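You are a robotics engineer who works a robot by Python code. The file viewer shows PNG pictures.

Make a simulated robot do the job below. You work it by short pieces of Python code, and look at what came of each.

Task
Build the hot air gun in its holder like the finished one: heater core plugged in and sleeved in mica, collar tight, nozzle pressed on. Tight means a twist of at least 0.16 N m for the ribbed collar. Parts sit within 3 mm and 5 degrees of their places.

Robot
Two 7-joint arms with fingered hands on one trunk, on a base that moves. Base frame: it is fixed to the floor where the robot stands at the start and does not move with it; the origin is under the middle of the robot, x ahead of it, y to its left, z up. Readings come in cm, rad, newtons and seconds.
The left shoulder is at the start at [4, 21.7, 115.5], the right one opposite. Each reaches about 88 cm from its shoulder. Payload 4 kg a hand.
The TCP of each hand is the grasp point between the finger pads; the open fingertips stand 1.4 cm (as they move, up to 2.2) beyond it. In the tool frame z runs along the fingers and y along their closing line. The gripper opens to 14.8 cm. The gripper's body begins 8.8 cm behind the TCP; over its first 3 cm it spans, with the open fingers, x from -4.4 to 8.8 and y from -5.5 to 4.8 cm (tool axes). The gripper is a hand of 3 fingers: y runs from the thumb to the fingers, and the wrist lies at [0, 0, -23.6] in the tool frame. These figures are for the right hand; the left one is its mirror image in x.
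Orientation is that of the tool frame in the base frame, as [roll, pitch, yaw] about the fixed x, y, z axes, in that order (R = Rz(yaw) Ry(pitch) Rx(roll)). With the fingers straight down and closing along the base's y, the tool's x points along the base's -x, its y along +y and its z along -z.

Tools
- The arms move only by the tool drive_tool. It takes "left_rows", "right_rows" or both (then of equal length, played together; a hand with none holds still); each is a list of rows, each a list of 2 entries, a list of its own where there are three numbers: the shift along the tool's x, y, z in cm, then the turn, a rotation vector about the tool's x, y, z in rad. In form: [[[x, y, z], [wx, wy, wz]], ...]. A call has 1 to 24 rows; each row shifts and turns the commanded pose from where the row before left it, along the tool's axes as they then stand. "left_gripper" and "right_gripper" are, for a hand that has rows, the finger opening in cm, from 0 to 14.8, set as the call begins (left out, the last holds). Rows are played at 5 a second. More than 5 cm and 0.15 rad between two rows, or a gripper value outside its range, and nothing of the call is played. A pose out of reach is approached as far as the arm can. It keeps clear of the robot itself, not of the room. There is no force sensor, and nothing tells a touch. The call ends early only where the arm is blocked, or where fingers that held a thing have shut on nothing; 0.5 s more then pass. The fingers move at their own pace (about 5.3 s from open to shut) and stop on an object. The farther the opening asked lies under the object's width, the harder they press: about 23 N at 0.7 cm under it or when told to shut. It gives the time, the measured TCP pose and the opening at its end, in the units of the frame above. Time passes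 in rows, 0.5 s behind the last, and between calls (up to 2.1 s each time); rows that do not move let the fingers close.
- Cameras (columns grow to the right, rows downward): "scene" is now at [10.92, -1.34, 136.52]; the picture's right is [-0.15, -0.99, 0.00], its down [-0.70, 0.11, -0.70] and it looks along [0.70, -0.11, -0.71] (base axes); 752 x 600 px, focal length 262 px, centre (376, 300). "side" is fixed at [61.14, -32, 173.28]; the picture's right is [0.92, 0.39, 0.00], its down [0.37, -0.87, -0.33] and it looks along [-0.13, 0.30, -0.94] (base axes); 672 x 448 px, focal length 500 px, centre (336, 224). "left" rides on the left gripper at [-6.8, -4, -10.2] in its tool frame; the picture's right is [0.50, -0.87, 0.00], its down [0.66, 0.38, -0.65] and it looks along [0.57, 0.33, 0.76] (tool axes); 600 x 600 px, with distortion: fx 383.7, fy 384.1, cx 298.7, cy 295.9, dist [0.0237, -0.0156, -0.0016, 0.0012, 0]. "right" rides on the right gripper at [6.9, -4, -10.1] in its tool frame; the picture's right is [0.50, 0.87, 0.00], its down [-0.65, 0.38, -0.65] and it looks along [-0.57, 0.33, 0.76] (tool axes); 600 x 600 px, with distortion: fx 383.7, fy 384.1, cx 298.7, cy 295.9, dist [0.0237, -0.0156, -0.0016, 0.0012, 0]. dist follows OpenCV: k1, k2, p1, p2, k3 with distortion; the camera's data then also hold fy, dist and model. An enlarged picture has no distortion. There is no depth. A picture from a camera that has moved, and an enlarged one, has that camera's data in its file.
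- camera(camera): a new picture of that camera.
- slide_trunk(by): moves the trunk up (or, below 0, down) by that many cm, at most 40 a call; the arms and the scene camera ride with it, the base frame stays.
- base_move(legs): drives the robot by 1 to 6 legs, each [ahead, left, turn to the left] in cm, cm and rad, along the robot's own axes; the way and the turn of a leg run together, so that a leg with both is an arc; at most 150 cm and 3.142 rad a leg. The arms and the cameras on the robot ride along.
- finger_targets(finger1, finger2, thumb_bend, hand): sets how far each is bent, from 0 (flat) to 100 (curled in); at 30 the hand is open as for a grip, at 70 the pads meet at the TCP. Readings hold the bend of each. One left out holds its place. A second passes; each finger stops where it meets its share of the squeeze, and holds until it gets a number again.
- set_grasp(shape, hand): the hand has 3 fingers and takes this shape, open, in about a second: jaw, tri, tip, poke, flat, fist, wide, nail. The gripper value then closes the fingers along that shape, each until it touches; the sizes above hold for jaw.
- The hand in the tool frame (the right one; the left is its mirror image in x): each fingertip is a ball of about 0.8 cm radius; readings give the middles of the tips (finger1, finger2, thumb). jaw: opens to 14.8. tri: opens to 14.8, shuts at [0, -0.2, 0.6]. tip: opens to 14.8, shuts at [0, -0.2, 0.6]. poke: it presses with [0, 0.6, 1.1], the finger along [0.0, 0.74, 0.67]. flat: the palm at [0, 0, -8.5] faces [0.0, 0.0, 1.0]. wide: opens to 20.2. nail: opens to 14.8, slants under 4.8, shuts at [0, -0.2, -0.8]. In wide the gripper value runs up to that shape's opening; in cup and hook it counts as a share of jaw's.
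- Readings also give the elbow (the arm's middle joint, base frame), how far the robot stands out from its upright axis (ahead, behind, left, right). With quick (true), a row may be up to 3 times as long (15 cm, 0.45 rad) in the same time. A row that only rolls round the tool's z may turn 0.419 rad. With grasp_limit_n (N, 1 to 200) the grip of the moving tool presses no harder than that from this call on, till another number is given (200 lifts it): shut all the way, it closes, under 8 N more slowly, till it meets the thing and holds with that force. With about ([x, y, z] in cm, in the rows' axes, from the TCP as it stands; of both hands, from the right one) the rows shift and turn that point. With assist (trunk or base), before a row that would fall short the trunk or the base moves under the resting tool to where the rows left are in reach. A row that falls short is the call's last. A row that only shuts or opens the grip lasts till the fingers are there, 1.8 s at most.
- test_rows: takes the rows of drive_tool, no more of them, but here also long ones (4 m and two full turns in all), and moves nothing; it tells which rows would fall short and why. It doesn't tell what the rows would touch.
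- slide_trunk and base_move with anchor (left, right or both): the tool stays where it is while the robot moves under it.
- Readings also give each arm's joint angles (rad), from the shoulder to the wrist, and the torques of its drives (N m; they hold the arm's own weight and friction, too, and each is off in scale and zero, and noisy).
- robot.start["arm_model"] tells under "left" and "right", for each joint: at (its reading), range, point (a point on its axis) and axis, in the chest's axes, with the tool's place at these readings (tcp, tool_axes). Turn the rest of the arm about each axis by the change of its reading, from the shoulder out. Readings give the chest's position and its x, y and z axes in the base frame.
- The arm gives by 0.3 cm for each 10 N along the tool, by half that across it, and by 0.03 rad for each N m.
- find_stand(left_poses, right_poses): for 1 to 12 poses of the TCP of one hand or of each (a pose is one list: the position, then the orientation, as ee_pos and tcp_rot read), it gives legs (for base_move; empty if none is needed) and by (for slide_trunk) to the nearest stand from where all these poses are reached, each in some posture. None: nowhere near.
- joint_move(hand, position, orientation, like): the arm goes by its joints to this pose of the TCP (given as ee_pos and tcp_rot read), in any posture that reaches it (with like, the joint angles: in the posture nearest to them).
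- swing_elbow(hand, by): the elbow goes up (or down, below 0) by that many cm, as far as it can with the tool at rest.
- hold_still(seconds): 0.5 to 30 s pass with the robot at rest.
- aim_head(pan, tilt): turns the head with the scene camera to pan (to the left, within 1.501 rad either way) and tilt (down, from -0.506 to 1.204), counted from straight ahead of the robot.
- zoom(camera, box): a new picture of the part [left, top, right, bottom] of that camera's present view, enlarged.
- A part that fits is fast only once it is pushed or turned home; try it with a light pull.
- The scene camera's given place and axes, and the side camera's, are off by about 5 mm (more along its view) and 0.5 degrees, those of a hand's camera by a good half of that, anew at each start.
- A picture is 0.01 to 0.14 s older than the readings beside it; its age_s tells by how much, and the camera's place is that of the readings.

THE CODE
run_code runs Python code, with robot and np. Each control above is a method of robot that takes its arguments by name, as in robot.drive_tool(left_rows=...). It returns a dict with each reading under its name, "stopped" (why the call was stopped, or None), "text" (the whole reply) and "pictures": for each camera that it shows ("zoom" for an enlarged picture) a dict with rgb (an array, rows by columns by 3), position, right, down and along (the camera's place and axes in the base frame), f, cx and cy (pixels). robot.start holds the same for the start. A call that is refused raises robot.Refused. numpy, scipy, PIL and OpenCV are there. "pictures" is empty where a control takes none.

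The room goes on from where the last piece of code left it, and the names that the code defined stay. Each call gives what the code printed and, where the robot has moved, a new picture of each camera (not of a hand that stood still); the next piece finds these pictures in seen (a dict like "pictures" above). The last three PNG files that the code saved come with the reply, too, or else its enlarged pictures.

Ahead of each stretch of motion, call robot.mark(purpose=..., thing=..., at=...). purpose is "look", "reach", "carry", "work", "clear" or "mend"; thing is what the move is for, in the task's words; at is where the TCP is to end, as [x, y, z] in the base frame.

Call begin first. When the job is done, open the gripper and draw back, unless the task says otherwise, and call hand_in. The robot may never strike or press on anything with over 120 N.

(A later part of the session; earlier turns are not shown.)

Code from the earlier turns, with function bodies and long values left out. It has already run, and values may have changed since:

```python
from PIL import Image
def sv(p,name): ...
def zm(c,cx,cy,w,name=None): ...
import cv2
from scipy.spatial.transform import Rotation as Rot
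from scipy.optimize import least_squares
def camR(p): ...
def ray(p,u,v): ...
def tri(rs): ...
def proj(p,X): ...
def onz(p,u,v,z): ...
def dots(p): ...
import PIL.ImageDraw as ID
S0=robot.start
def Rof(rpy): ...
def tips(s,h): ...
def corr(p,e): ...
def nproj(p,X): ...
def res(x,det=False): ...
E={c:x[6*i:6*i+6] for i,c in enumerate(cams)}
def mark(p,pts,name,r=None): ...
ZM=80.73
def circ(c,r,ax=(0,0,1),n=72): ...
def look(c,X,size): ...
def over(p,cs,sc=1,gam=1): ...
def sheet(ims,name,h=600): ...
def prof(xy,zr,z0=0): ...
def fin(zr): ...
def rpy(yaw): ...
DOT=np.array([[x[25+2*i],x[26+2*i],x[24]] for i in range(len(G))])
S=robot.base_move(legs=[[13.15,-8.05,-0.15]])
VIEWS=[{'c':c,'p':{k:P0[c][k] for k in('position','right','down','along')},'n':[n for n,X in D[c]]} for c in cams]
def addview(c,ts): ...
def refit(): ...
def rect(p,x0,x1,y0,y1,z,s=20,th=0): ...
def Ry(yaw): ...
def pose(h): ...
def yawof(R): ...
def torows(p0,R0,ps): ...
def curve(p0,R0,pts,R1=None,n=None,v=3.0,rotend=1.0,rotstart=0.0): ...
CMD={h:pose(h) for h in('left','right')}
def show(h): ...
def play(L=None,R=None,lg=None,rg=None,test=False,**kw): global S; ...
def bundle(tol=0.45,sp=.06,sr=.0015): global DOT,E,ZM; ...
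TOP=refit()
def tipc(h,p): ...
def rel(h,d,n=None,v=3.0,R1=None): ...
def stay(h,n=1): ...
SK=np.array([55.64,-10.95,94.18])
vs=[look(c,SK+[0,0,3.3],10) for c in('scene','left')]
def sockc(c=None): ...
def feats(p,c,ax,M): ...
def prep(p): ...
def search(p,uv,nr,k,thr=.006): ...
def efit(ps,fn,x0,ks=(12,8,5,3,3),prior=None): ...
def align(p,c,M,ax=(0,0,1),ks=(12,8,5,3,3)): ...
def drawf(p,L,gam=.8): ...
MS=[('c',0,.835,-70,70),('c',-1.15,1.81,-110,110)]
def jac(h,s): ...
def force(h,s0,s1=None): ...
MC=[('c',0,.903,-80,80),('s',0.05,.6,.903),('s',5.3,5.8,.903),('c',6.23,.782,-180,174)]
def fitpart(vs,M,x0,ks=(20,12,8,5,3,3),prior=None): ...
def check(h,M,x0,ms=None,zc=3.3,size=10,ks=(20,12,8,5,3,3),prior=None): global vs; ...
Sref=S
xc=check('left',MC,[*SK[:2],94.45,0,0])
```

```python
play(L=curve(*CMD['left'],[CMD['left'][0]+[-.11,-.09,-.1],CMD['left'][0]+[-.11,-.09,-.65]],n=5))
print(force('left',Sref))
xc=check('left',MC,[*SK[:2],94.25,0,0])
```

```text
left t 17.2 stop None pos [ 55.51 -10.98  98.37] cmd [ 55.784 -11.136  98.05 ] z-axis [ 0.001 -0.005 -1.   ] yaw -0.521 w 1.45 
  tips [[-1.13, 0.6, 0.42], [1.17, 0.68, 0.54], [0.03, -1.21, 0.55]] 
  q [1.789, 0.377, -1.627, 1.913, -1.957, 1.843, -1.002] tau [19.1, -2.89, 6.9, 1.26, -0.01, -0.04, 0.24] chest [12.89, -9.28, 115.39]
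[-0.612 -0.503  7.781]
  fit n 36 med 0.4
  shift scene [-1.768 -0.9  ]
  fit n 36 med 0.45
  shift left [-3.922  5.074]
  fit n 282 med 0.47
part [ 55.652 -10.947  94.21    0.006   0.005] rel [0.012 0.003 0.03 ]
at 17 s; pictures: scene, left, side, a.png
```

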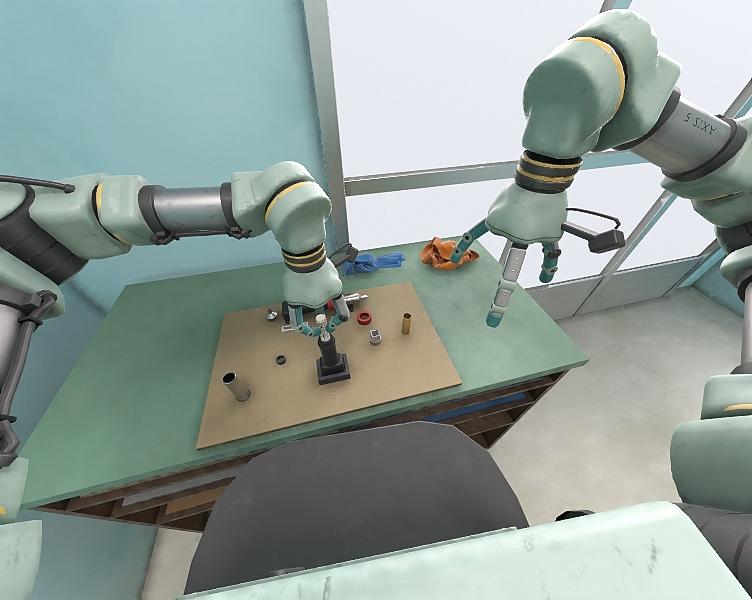

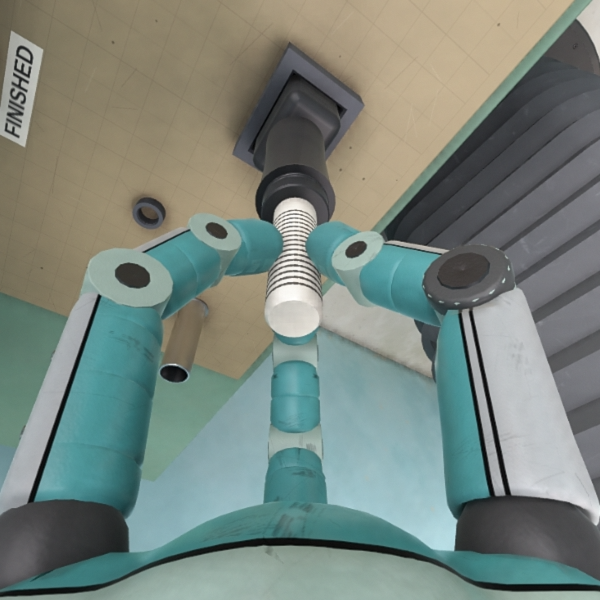

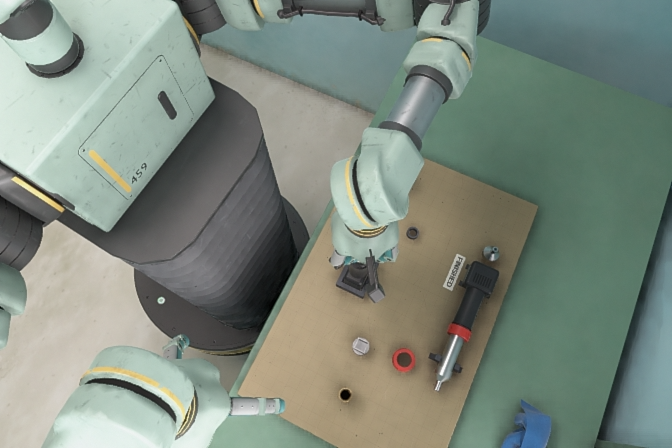

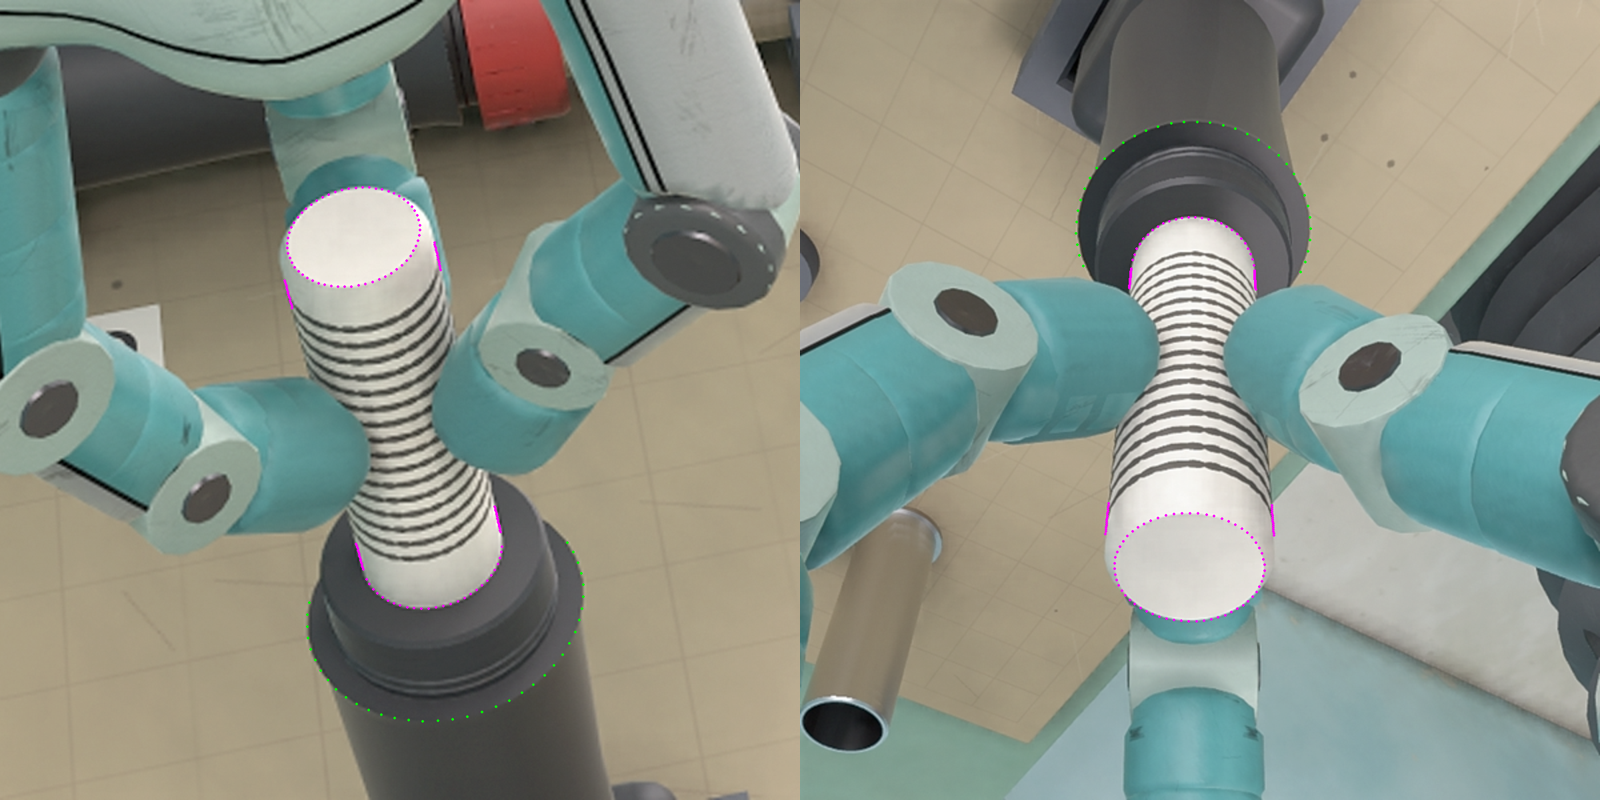

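```python
play(L=rel('left',[0,0,-.35],n=3)); print(force('left',Sref))
xc=check('left',MC,[*SK[:2],94.2,0,0])
play(L=rel('left',[0,0,.97],n=5)); print(force('left',Sref))
xc=check('left',MC,[*SK[:2],94.25,0,0])
```

```text
left t 17.9 stop None pos [ 55.49 -11.02  98.34] cmd [ 55.784 -11.136  97.7  ] z-axis [ 0.002 -0.005 -1.   ] yaw -0.522 w 1.46 
  tips [[-1.13, 0.6, 0.42], [1.17, 0.68, 0.54], [0.03, -1.21, 0.55]] 
  q [1.787, 0.375, -1.627, 1.911, -1.958, 1.841, -1.0] tau [15.9, -3.93, 5.32, 2.13, -0.12, -0.33, 0.3] chest [12.85, -9.26, 115.39]
[-0.667  1.269 15.412]
  fit n 35 med 0.05
  shift scene [-1.728 -0.706]
  fit n 36 med 0.48
  shift left [-3.37   4.667]
  fit n 286 med 0.48
part [ 55.648 -10.954  94.213   0.003  -0.   ] rel [ 0.008 -0.004  0.033]
left t 19.5 stop None pos [ 55.45 -10.91  98.56] cmd [ 55.784 -11.136  98.67 ] z-axis [-0.003 -0.001 -1.   ] yaw -0.521 w 1.37 
  tips [[-1.17, 0.73, 0.63], [1.17, 0.68, 0.54], [-0.05, -1.42, 0.58]] 
  q [1.794, 0.379, -1.625, 1.913, -1.953, 1.847, -1.002] tau [23.23, -1.86, 10.08, 1.76, 0.11, -0.1, 0.24] chest [12.98, -9.13, 115.27]
[ 0.163 -0.031 -2.398]
  fit n 36 med 0.08
  shift scene [-6.746 -3.099]
  fit n 37 med 0.03
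  shift left [-0.969 12.145]
  fit n 281 med 0.53
part [ 55.65  -10.949  94.281   0.001   0.012] rel [0.01  0.001 0.101]
at 20 s; pictures: scene, side, a.png
```

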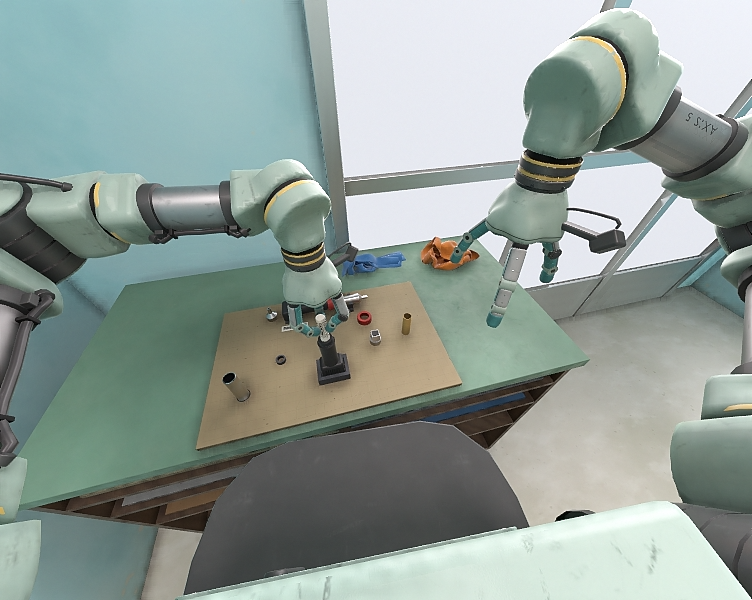

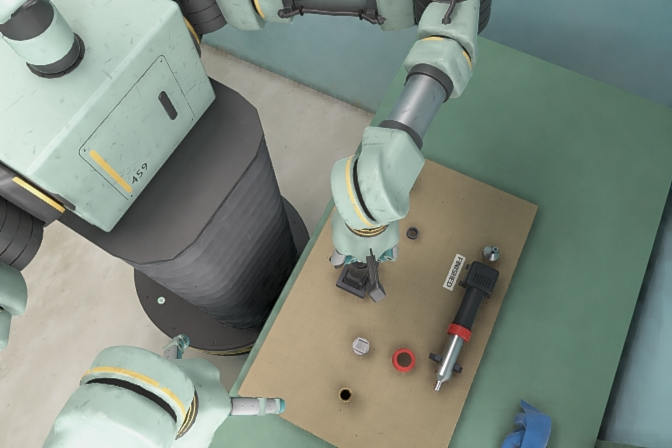

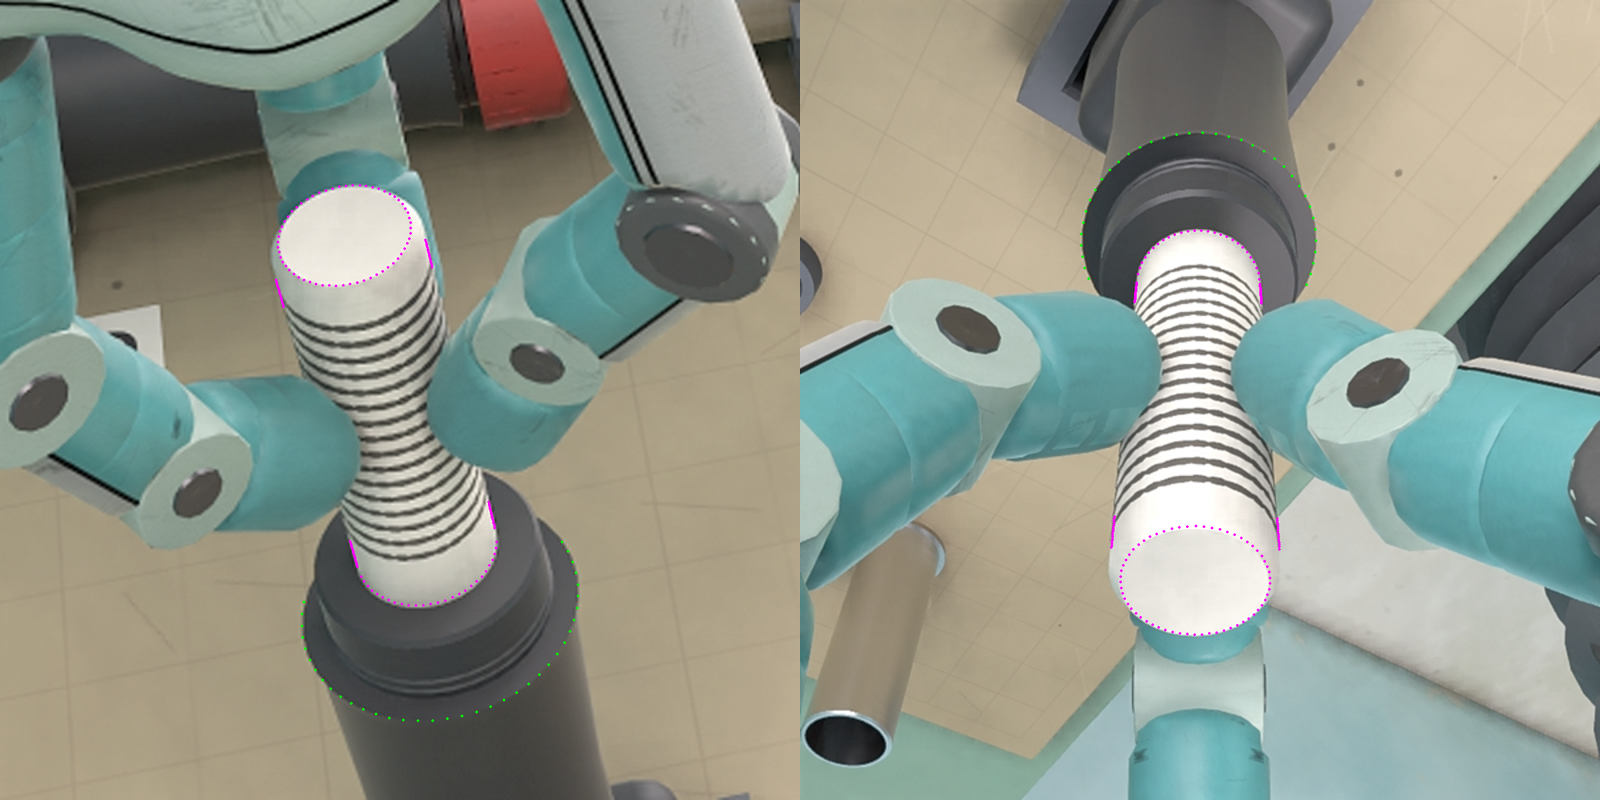

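```python
play(L=rel('left',[0,0,.15],n=2)); print(force('left',Sref))
xc=check('left',MC,[*SK[:2],94.3,0,0])
```

```text
left t 20.3 stop None pos [ 55.75 -10.87  98.9 ] cmd [ 55.784 -11.136  98.82 ] z-axis [-0.003 -0.001 -1.   ] yaw -0.521 w 1.37 
  tips [[-1.17, 0.73, 0.63], [1.17, 0.68, 0.54], [-0.05, -1.42, 0.58]] 
  q [1.799, 0.379, -1.625, 1.911, -1.95, 1.848, -1.007] tau [23.35, -1.57, 10.0, 1.02, 0.17, -0.04, 0.19] chest [12.98, -9.13, 115.28]
[ 0.108 -0.448 -2.959]
  fit n 36 med 0.08
  shift scene [ -9.15  -13.231]
  fit n 37 med 0.51
  shift left [-7.217 12.516]
  fit n 244 med 0.49
part [ 55.644 -10.942  94.264   0.012   0.009] rel [0.004 0.008 0.084]
at 20 s; pictures: scene, side, a.png
```

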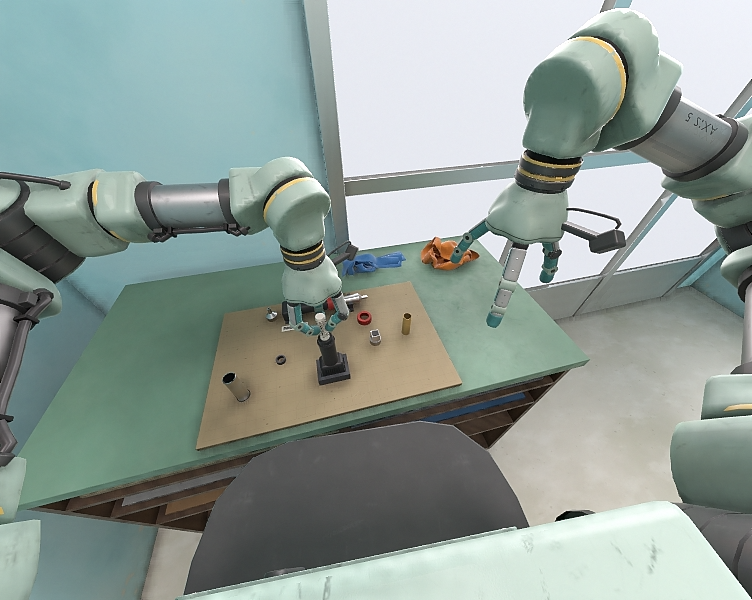

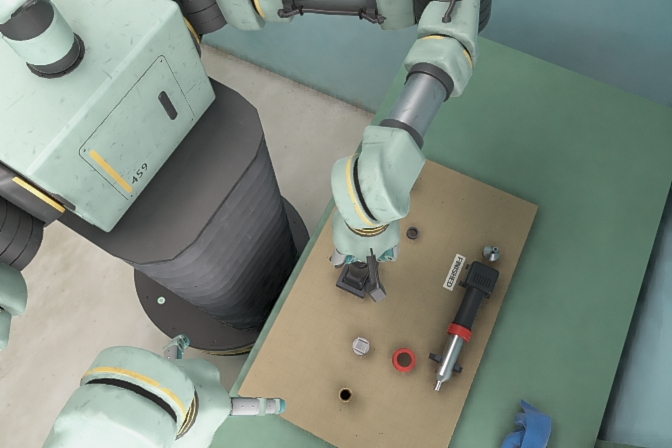

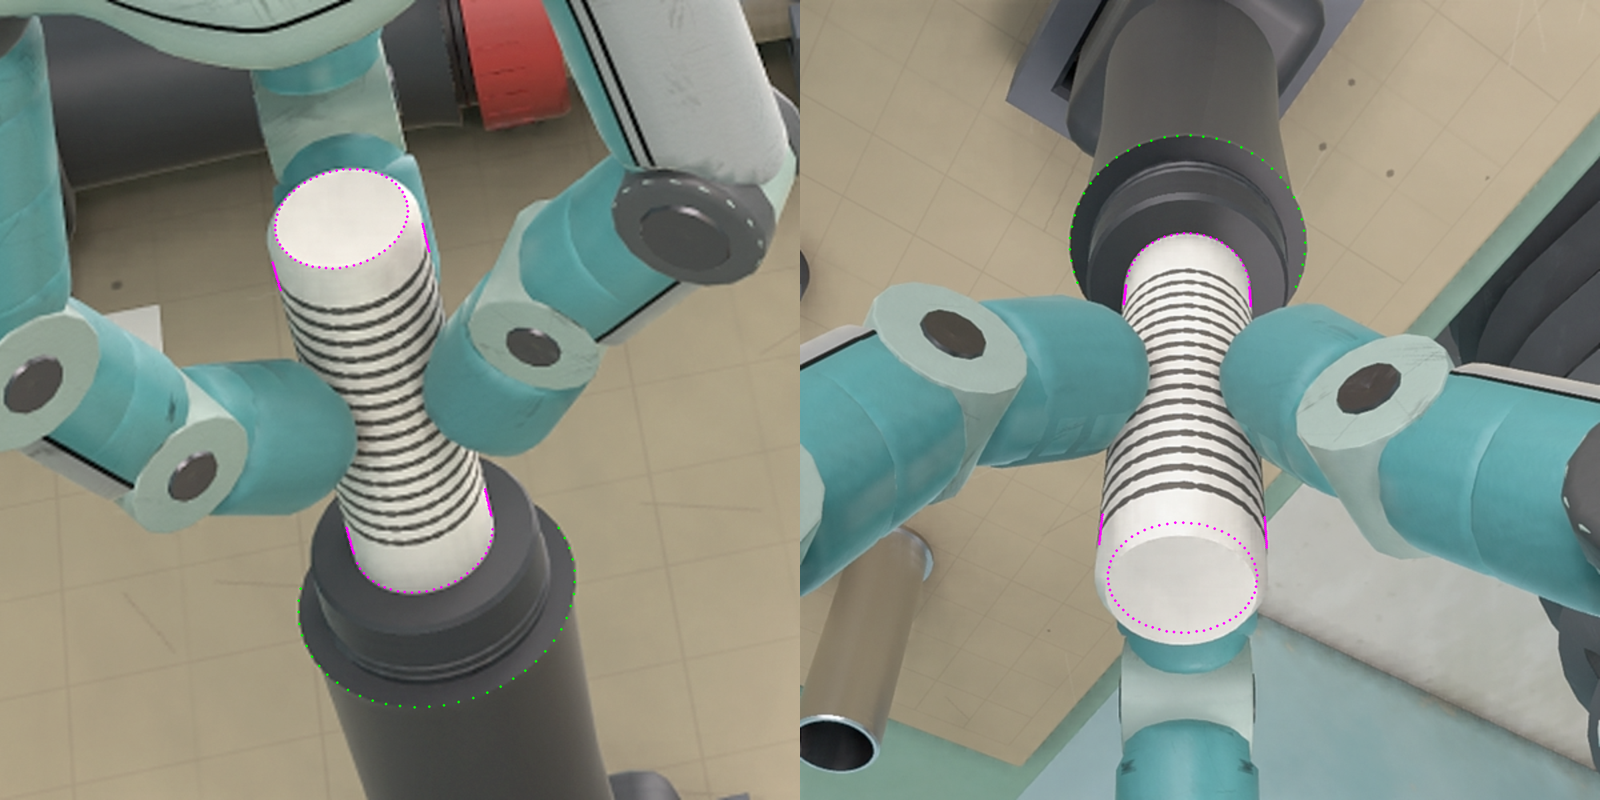

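```python
play(L=rel('left',[0,-.03,-.5],n=3)); print(force('left',Sref))
robot.mark(purpose='clear',thing='heater core',at=[55.8,-11,103.5])
play(L=stay('left'),lg=3.2)
YR=1.57
Lp_=curve(*CMD['left'],[[55.8,-11.15,105],[55.8,-11.15,108],[55.85,9.1,106],[55.85,9.1,93]],n=22)
Rp_=curve(*CMD['right'],[[61.6,-31.36,104],[61.6,-31.36,91]],Ry(YR),n=22)
play(L=Lp_,R=Rp_,test=True)
print(np.array([p[0] for p in Lp_[:12]]))
robot.mark(purpose='reach',thing='mica sleeve',at=[61.6,-31.36,86.5])
play(L=Lp_,R=Rp_,lg=4.6,rg=4.2)
```

```text
left t 21.2 stop None pos [ 55.66 -10.97  98.5 ] cmd [ 55.784 -11.166  98.32 ] z-axis [-0.003 -0.001 -1.   ] yaw -0.521 w 1.37 
  tips [[-1.2, 0.58, 0.56], [1.17, 0.68, 0.54], [-0.05, -1.42, 0.58]] 
  q [1.792, 0.375, -1.627, 1.913, -1.955, 1.843, -1.0] tau [20.94, -3.1, 8.36, 1.25, -0.06, -0.17, 0.27] chest [12.96, -9.14, 115.28]
[-0.627  0.204  3.448]
left t 22.4 stop None pos [ 55.61 -11.1   98.42] cmd [ 55.784 -11.166  98.32 ] z-axis [-0.003 -0.001 -1.   ] yaw -0.521 w 3.22 
  tips [[-2.13, 1.18, 0.59], [2.06, 1.24, 0.67], [0.03, -2.43, 0.58]] 
  q [1.791, 0.375, -1.627, 1.913, -1.955, 1.841, -0.998] tau [22.37, -1.84, 9.25, 1.52, 0.08, -0.14, 0.23] chest [12.96, -9.13, 115.28]
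every row is in reach
left fingertips at the last pose, as now bent (base frame): [[58.1, 9.3, 92.4], [54.5, 11.4, 92.4], [54.5, 7.2, 92.4]]
right fingertips at the last pose, as now bent (base frame): [[57.2, -38.3, 90.7], [57.2, -24.1, 90.6], [69.5, -31.2, 90.7]]
[[ 55.784 -11.166  98.509]
 [ 55.786 -11.163  99.054]
 [ 55.788 -11.143  99.918]
 [ 55.79  -11.051 101.062]
 [ 55.794 -10.734 102.42 ]
 [ 55.799  -9.897 103.781]
 [ 55.804  -8.409 104.747]
 [ 55.81   -6.534 105.176]
 [ 55.816  -4.5   105.186]
 [ 55.821  -2.418 104.874]
 [ 55.826  -0.356 104.295]
 [ 55.831   1.625 103.48 ]]
left t 28.3 stop None pos [55.6   9.18 93.03] cmd [55.85  9.1  93.  ] z-axis [-0.002 -0.003 -1.   ] yaw -0.521 w 4.57 
  tips [[-2.72, 1.52, 0.55], [2.76, 1.52, 0.66], [0.02, -3.12, 0.57]] 
  q [1.763, 0.948, -1.766, 2.19, -2.053, 1.77, -1.265] tau [17.28, -5.66, 8.92, 2.72, 0.09, -0.11, 0.27] chest [13.0, -9.11, 115.48]
right t 28.3 stop None pos [ 61.35 -31.23  91.31] cmd [ 61.6  -31.36  91.  ] z-axis [ 0.003 -0.002 -1.   ] yaw 1.570 w 4.14 
  tips [[2.53, 1.49, 0.63], [-2.45, 1.36, 0.55], [0.0, -2.86, 0.6]] 
  q [1.604, 0.565, -1.627, 1.696, -2.142, 1.85, 0.4] tau [17.13, 0.35, 7.77, 0.44, 0.08, 0.01, 0.12] chest [13.0, -9.11, 115.48]
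at 28 s; pictures: scene, right, left, side
```

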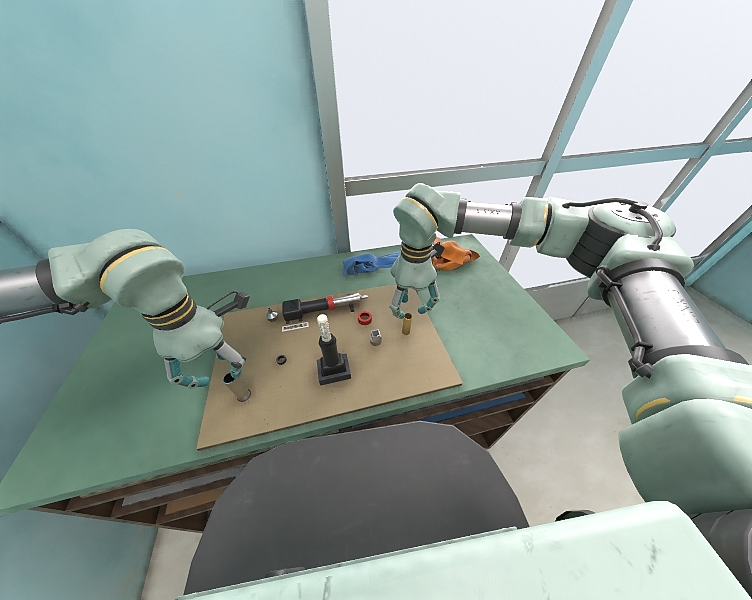

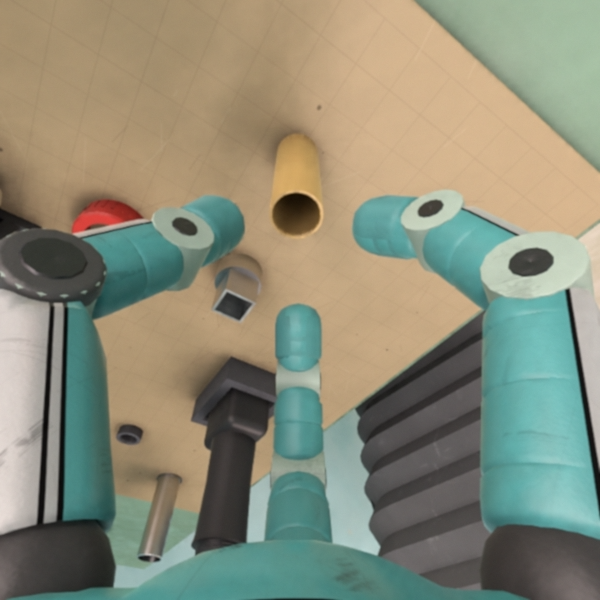

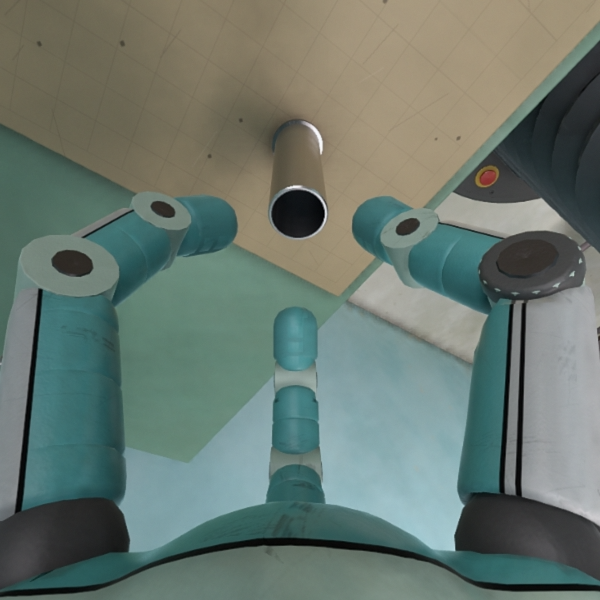

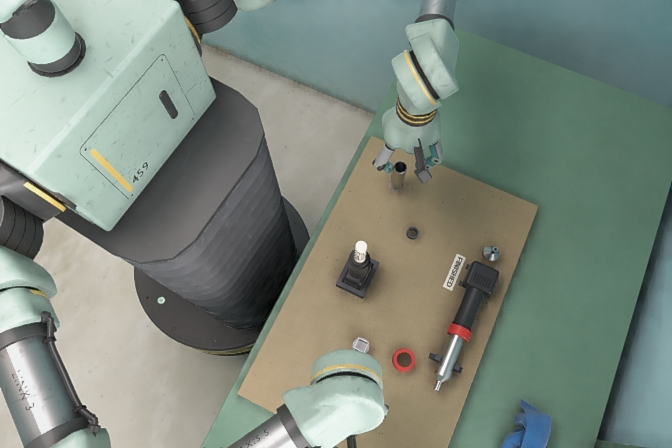

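```python
ESIDE=E['side']+VIEWS[1]['e']; E['side']=ESIDE
def anchor(c,X,size=26):
    """shift (normalised) that puts the mat's dots near X's line of sight on their places"""
    p=look(c,X,size); d=np.array(dots(p))
    if len(d)==0: return np.zeros(2)
    uv=proj(p,DOT); o=[]
    for u,v,a in d:
        e=np.array([u,v])-uv; j=np.linalg.norm(e,axis=1).argmin()
        if np.linalg.norm(e[j])<9: o.append(e[j])
    o=np.array(o); print('  anchor',c,len(o),np.median(o,0),o.std(0)); return np.median(o,0)/p['f']
def looka(c,X,size):
    p=look(c,X,size)
    if c=='scene':
        s=anchor(c,X); p['cx']+=s[0]*p['f']; p['cy']+=s[1]*p['f']
    return p
vs=[looka(c,SK+[0,0,2.8],9) for c in('scene','side')]
MA=[('c',-1.18,1.81,-100,100)]+MC
xa=fitpart(vs,MA,[*SK,0,0]); xa2=fitpart(vs,MC,xa)
sheet([drawf(p,[(xa[:3],[xa[3],xa[4],1],MA)]) for p in vs],'a.png',800)
vm=[look(c,TOP['mica']+[0,0,-1],11) for c in('scene','right')]
def MMf(x): return [('c',0,x[3],-80,80),('s',.3,6,x[3]),('c',x[4],x[3],-180,174),('c',x[4],x[5],-180,174)]
xm=efit(vm,lambda p,x:feats(p,x[:3],[0,0,1],MMf(x)),[*TOP['mica'][:2],ZM,1.1,6.42,.97],ks=(5,4,3,2,2)); print(xm)
sheet([drawf(p,[(xm[:3],[0,0,1],MMf(xm))]) for p in vm],'b.png',800)
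sheet([over(p,tipc('right',p)) for p in vm],'c.png',800)
```

```text
anchor scene 6 [-0.198  0.322] [0.043 0.044]
  fit n 344 med 0.48
part [ 55.608 -10.985  94.238   0.     -0.   ] rel [-0.032 -0.035  0.058]
  fit n 283 med 0.47
part [ 55.612 -10.986  94.244  -0.001  -0.   ] rel [-0.028 -0.036  0.064]
  fit n 244 med 0.48
[ 61.62  -31.394  80.826   1.016   6.548   0.965]
at 28 s; pictures: a.png, b.png, c.png
```

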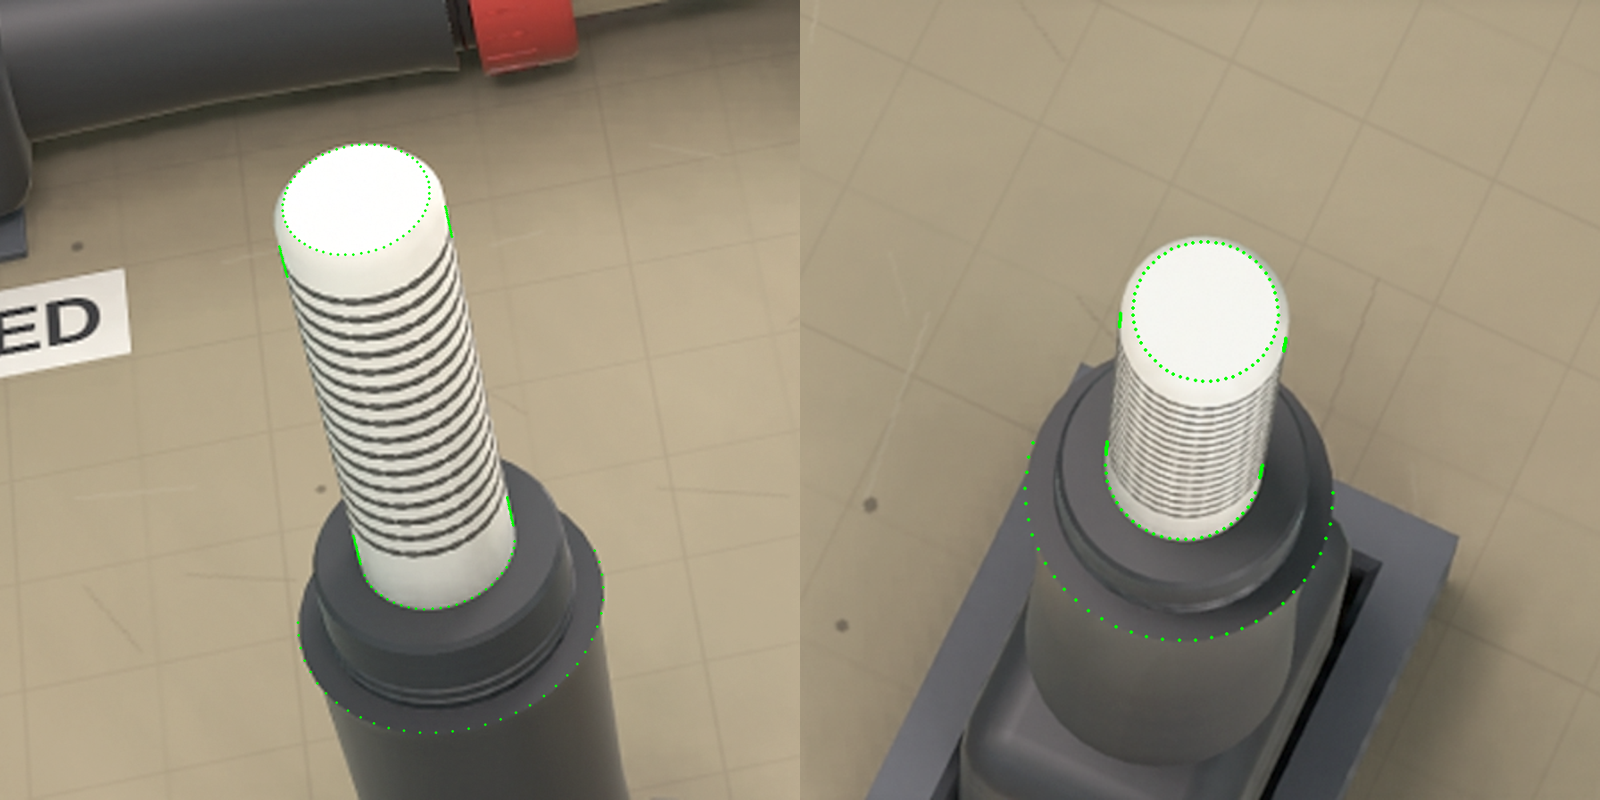

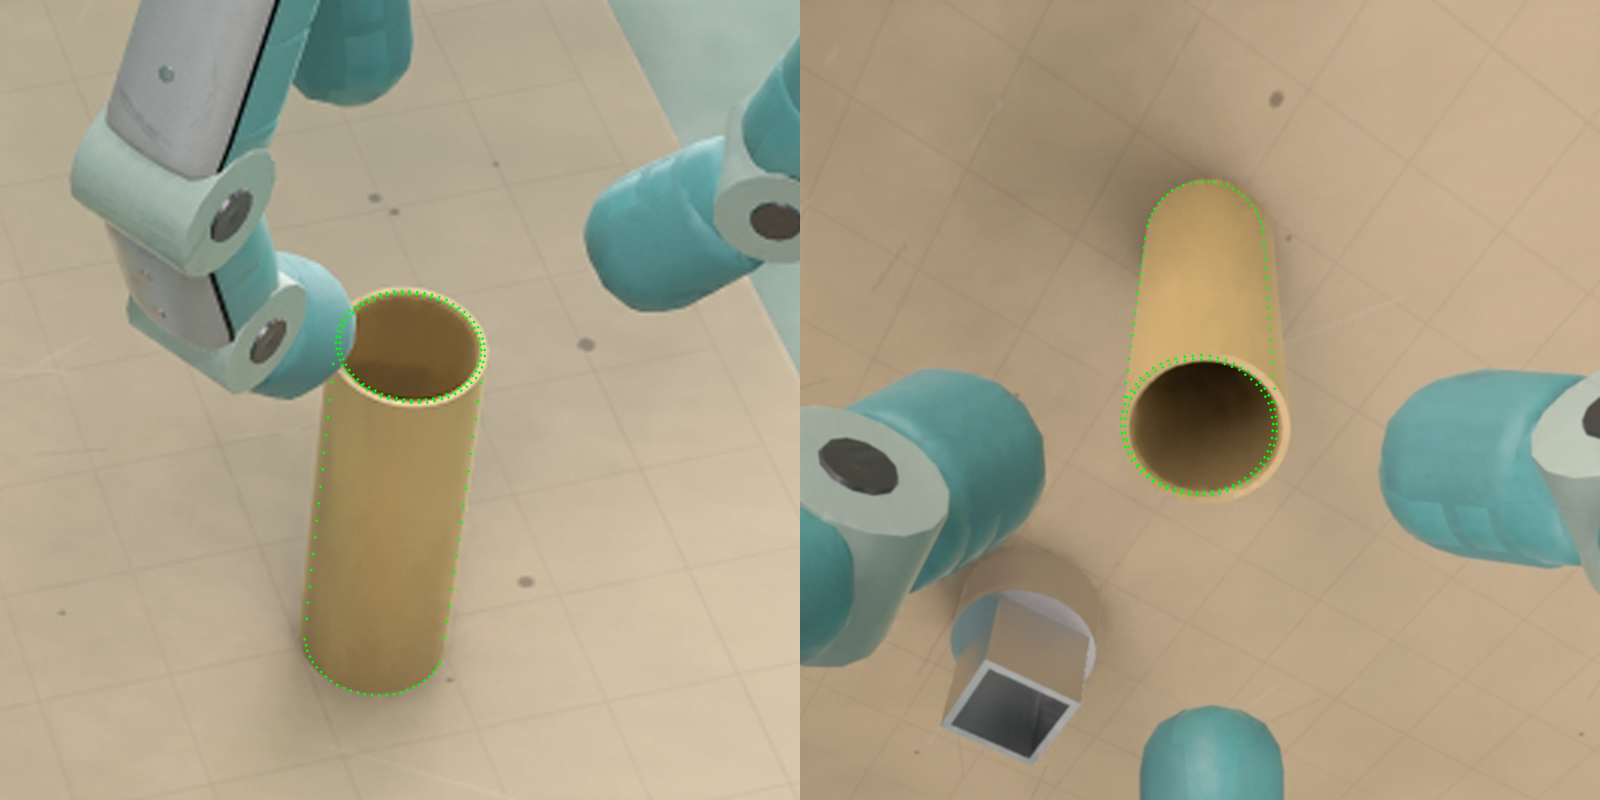

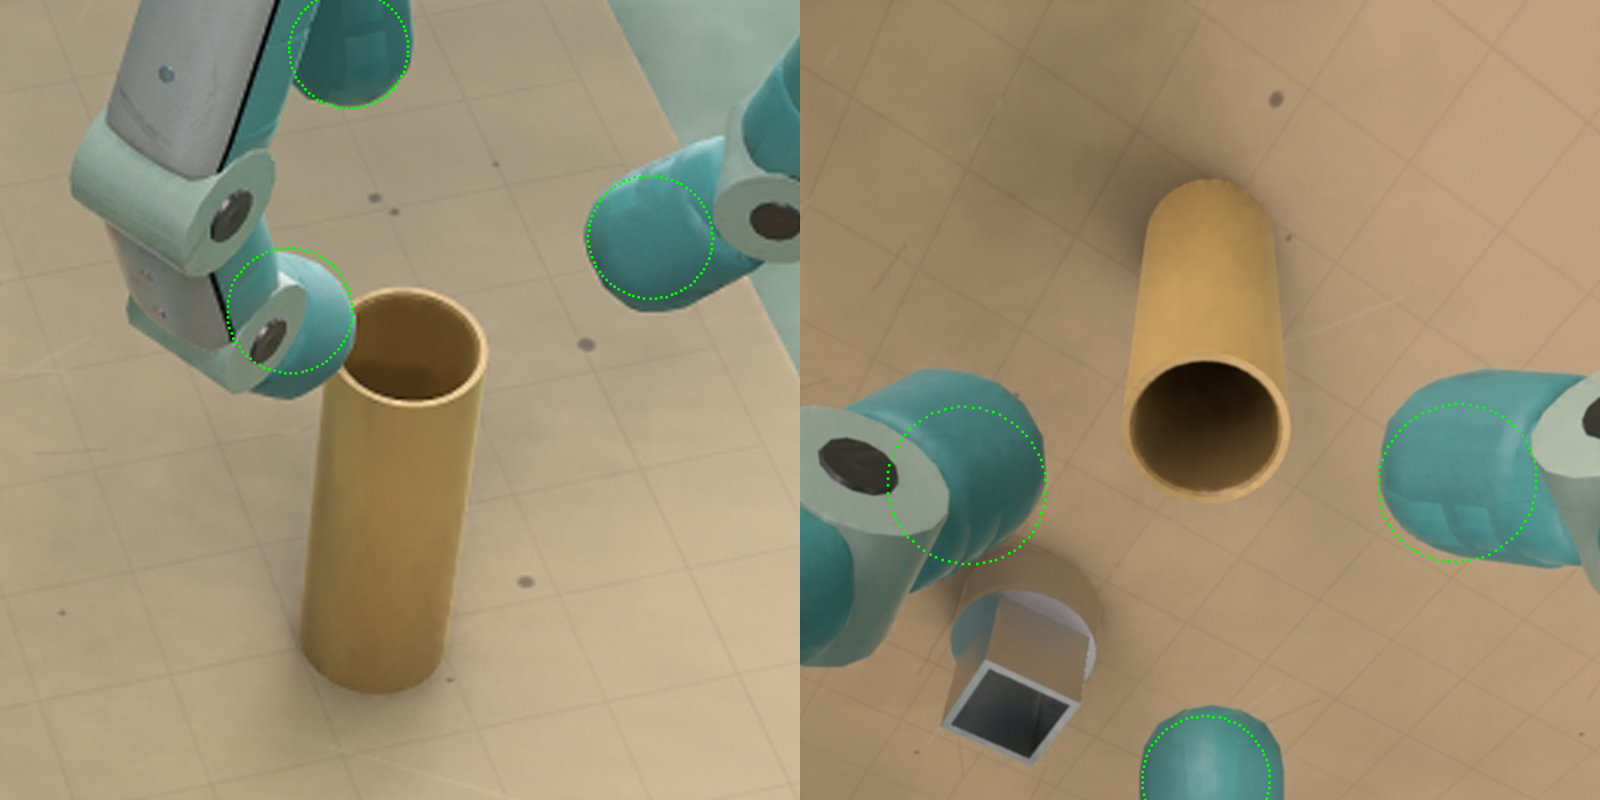

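```python
SK=np.array([55.61,-10.985,94.21])
play(R=curve(*CMD['right'],[CMD['right'][0]+[.17,-.12,-2],CMD['right'][0]+[.17,-.12,-4.8]],n=5),rg=3.0)
play(R=stay('right'),rg=0,grasp_limit_n=8)
MM=[('c',0,1.09,-80,80),('s',.3,3.5,1.09),('c',6.42,.975,-180,174)]
vm=[look(c,TOP['mica']+[0,0,-3],10) for c in('scene','right')]
xm=fitpart(vm,MM,[*TOP['mica'][:2],ZM,0,0])
sheet([drawf(p,[(xm[:3],[xm[3],xm[4],1],MM)]) for p in vm],'a.png',800)
```

```text
right t 29.9 stop None pos [ 61.59 -31.35  86.46] cmd [ 61.77 -31.48  86.2 ] z-axis [ 0.002 -0.002 -1.   ] yaw 1.570 w 3.05 
  tips [[1.93, 1.14, 0.56], [-2.02, 1.06, 0.57], [-0.02, -2.36, 0.77]] 
  q [1.513, 0.557, -1.644, 1.674, -2.187, 1.772, 0.428] tau [16.61, -0.14, 7.72, 0.32, -0.01, -0.1, 0.17] chest [13.0, -9.1, 115.48]
right t 30.9 stop None pos [ 61.59 -31.35  86.44] cmd [ 61.77 -31.48  86.2 ] z-axis [ 0.002 -0.002 -1.   ] yaw 1.570 w 1.91 
  tips [[1.43, 0.79, 0.54], [-1.54, 0.77, 0.46], [0.04, -1.62, 0.54]] 
  q [1.513, 0.557, -1.644, 1.674, -2.187, 1.772, 0.428] tau [16.7, 0.47, 7.84, 0.66, 0.02, -0.03, 0.16] chest [13.01, -9.1, 115.47]
  fit n 179 med 0.97
part [ 61.444 -31.215  81.166   0.02   -0.009] rel [  5.834 -20.23  -13.044]
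at 31 s; pictures: scene, right, side, a.png
```

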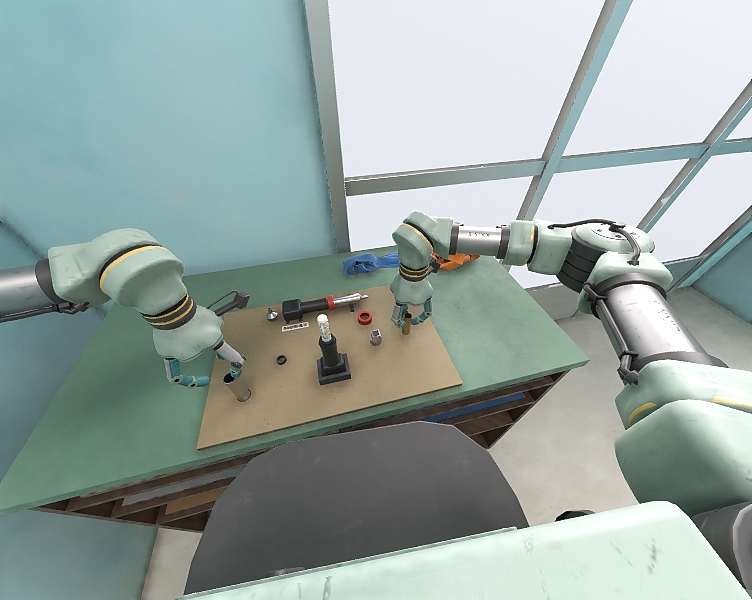

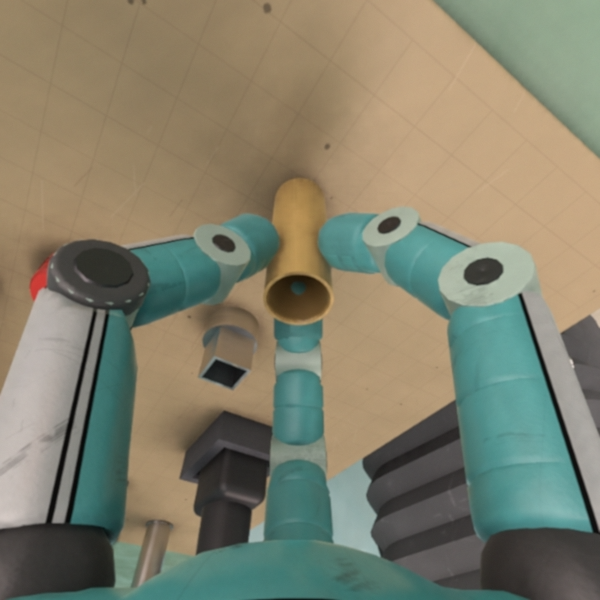

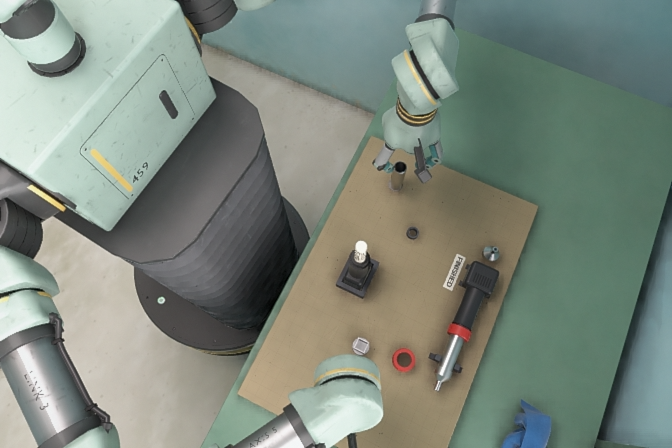

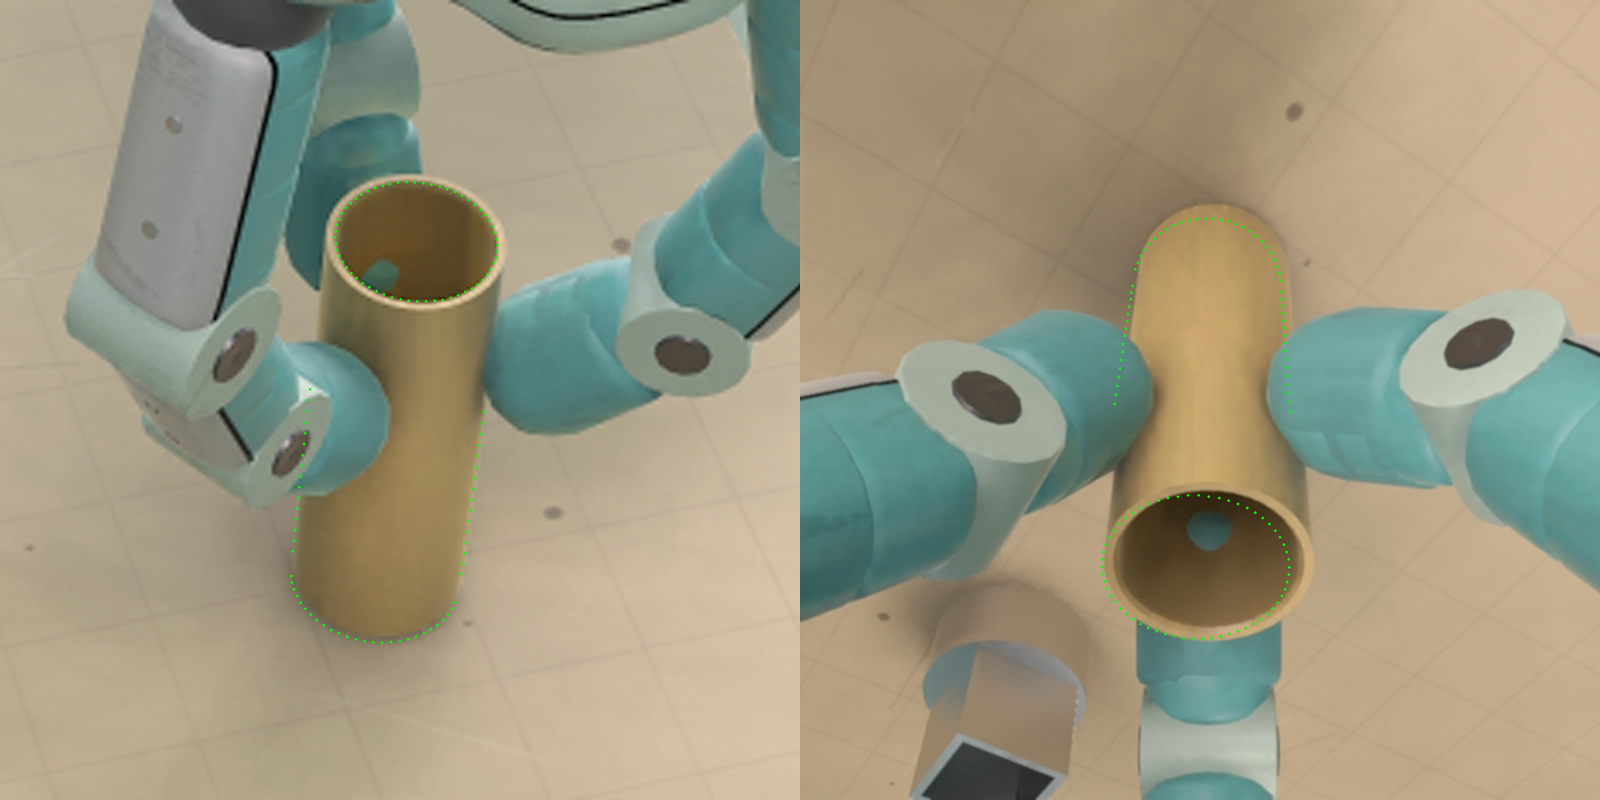

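```python
robot.mark(purpose='carry',thing='mica sleeve',at=[55.6,-11,99.6])
c0=CMD['right'][0]
Rp_=curve(*CMD['right'],[[*c0[:2],100],[*c0[:2],111],[55.77,-11.1,111],[55.77,-11.1,106.2]],n=17)
print(np.array([p[0] for p in Rp_[8:]]))
play(R=Rp_,rg=0,grasp_limit_n=5)
MM=[('c',0,1.09,-80,80),('s',.3,2.5,1.09),('c',6.42,.965,-180,174),('c',6.42,1.09,-180,174)]
MA=[('c',-1.15,1.81,-100,100),('c',0.03,.903,-80,80),('s',0.05,5,.905)]
xm=check('right',MM,[*SK[:2],101,0,0],ms=MA,zc=7,size=13)
```

```text
[[ 60.201 -26.151 105.603]
 [ 59.403 -23.441 107.373]
 [ 58.551 -20.546 108.421]
 [ 57.723 -17.734 108.849]
 [ 56.979 -15.208 108.774]
 [ 56.371 -13.14  108.287]
 [ 55.953 -11.723 107.47 ]
 [ 55.785 -11.149 106.579]
 [ 55.77  -11.1   106.2  ]]
right t 34.9 stop None pos [ 55.43 -10.82 106.3 ] cmd [ 55.77 -11.1  106.2 ] z-axis [ 0.003 -0.002 -1.   ] yaw 1.570 w 1.92 
  tips [[1.43, 0.79, 0.54], [-1.52, 0.8, 0.63], [-0.03, -1.68, 0.67]] 
  q [1.852, 0.12, -1.456, 1.649, -1.997, 2.091, 0.703] tau [15.61, 1.33, 7.47, -1.26, 0.09, -0.04, 0.16] chest [12.95, -8.87, 115.37]
  fit n 90 med 0.05
  shift scene [0.391 0.459]
  fit n 92 med 0.47
  shift right [ 5.974 -7.124]
  fit n 301 med 0.53
part [ 55.543 -10.932 100.992  -0.001   0.022] rel [-0.067  0.053  6.782]
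at 35 s; pictures: scene, right, side, a.png
```

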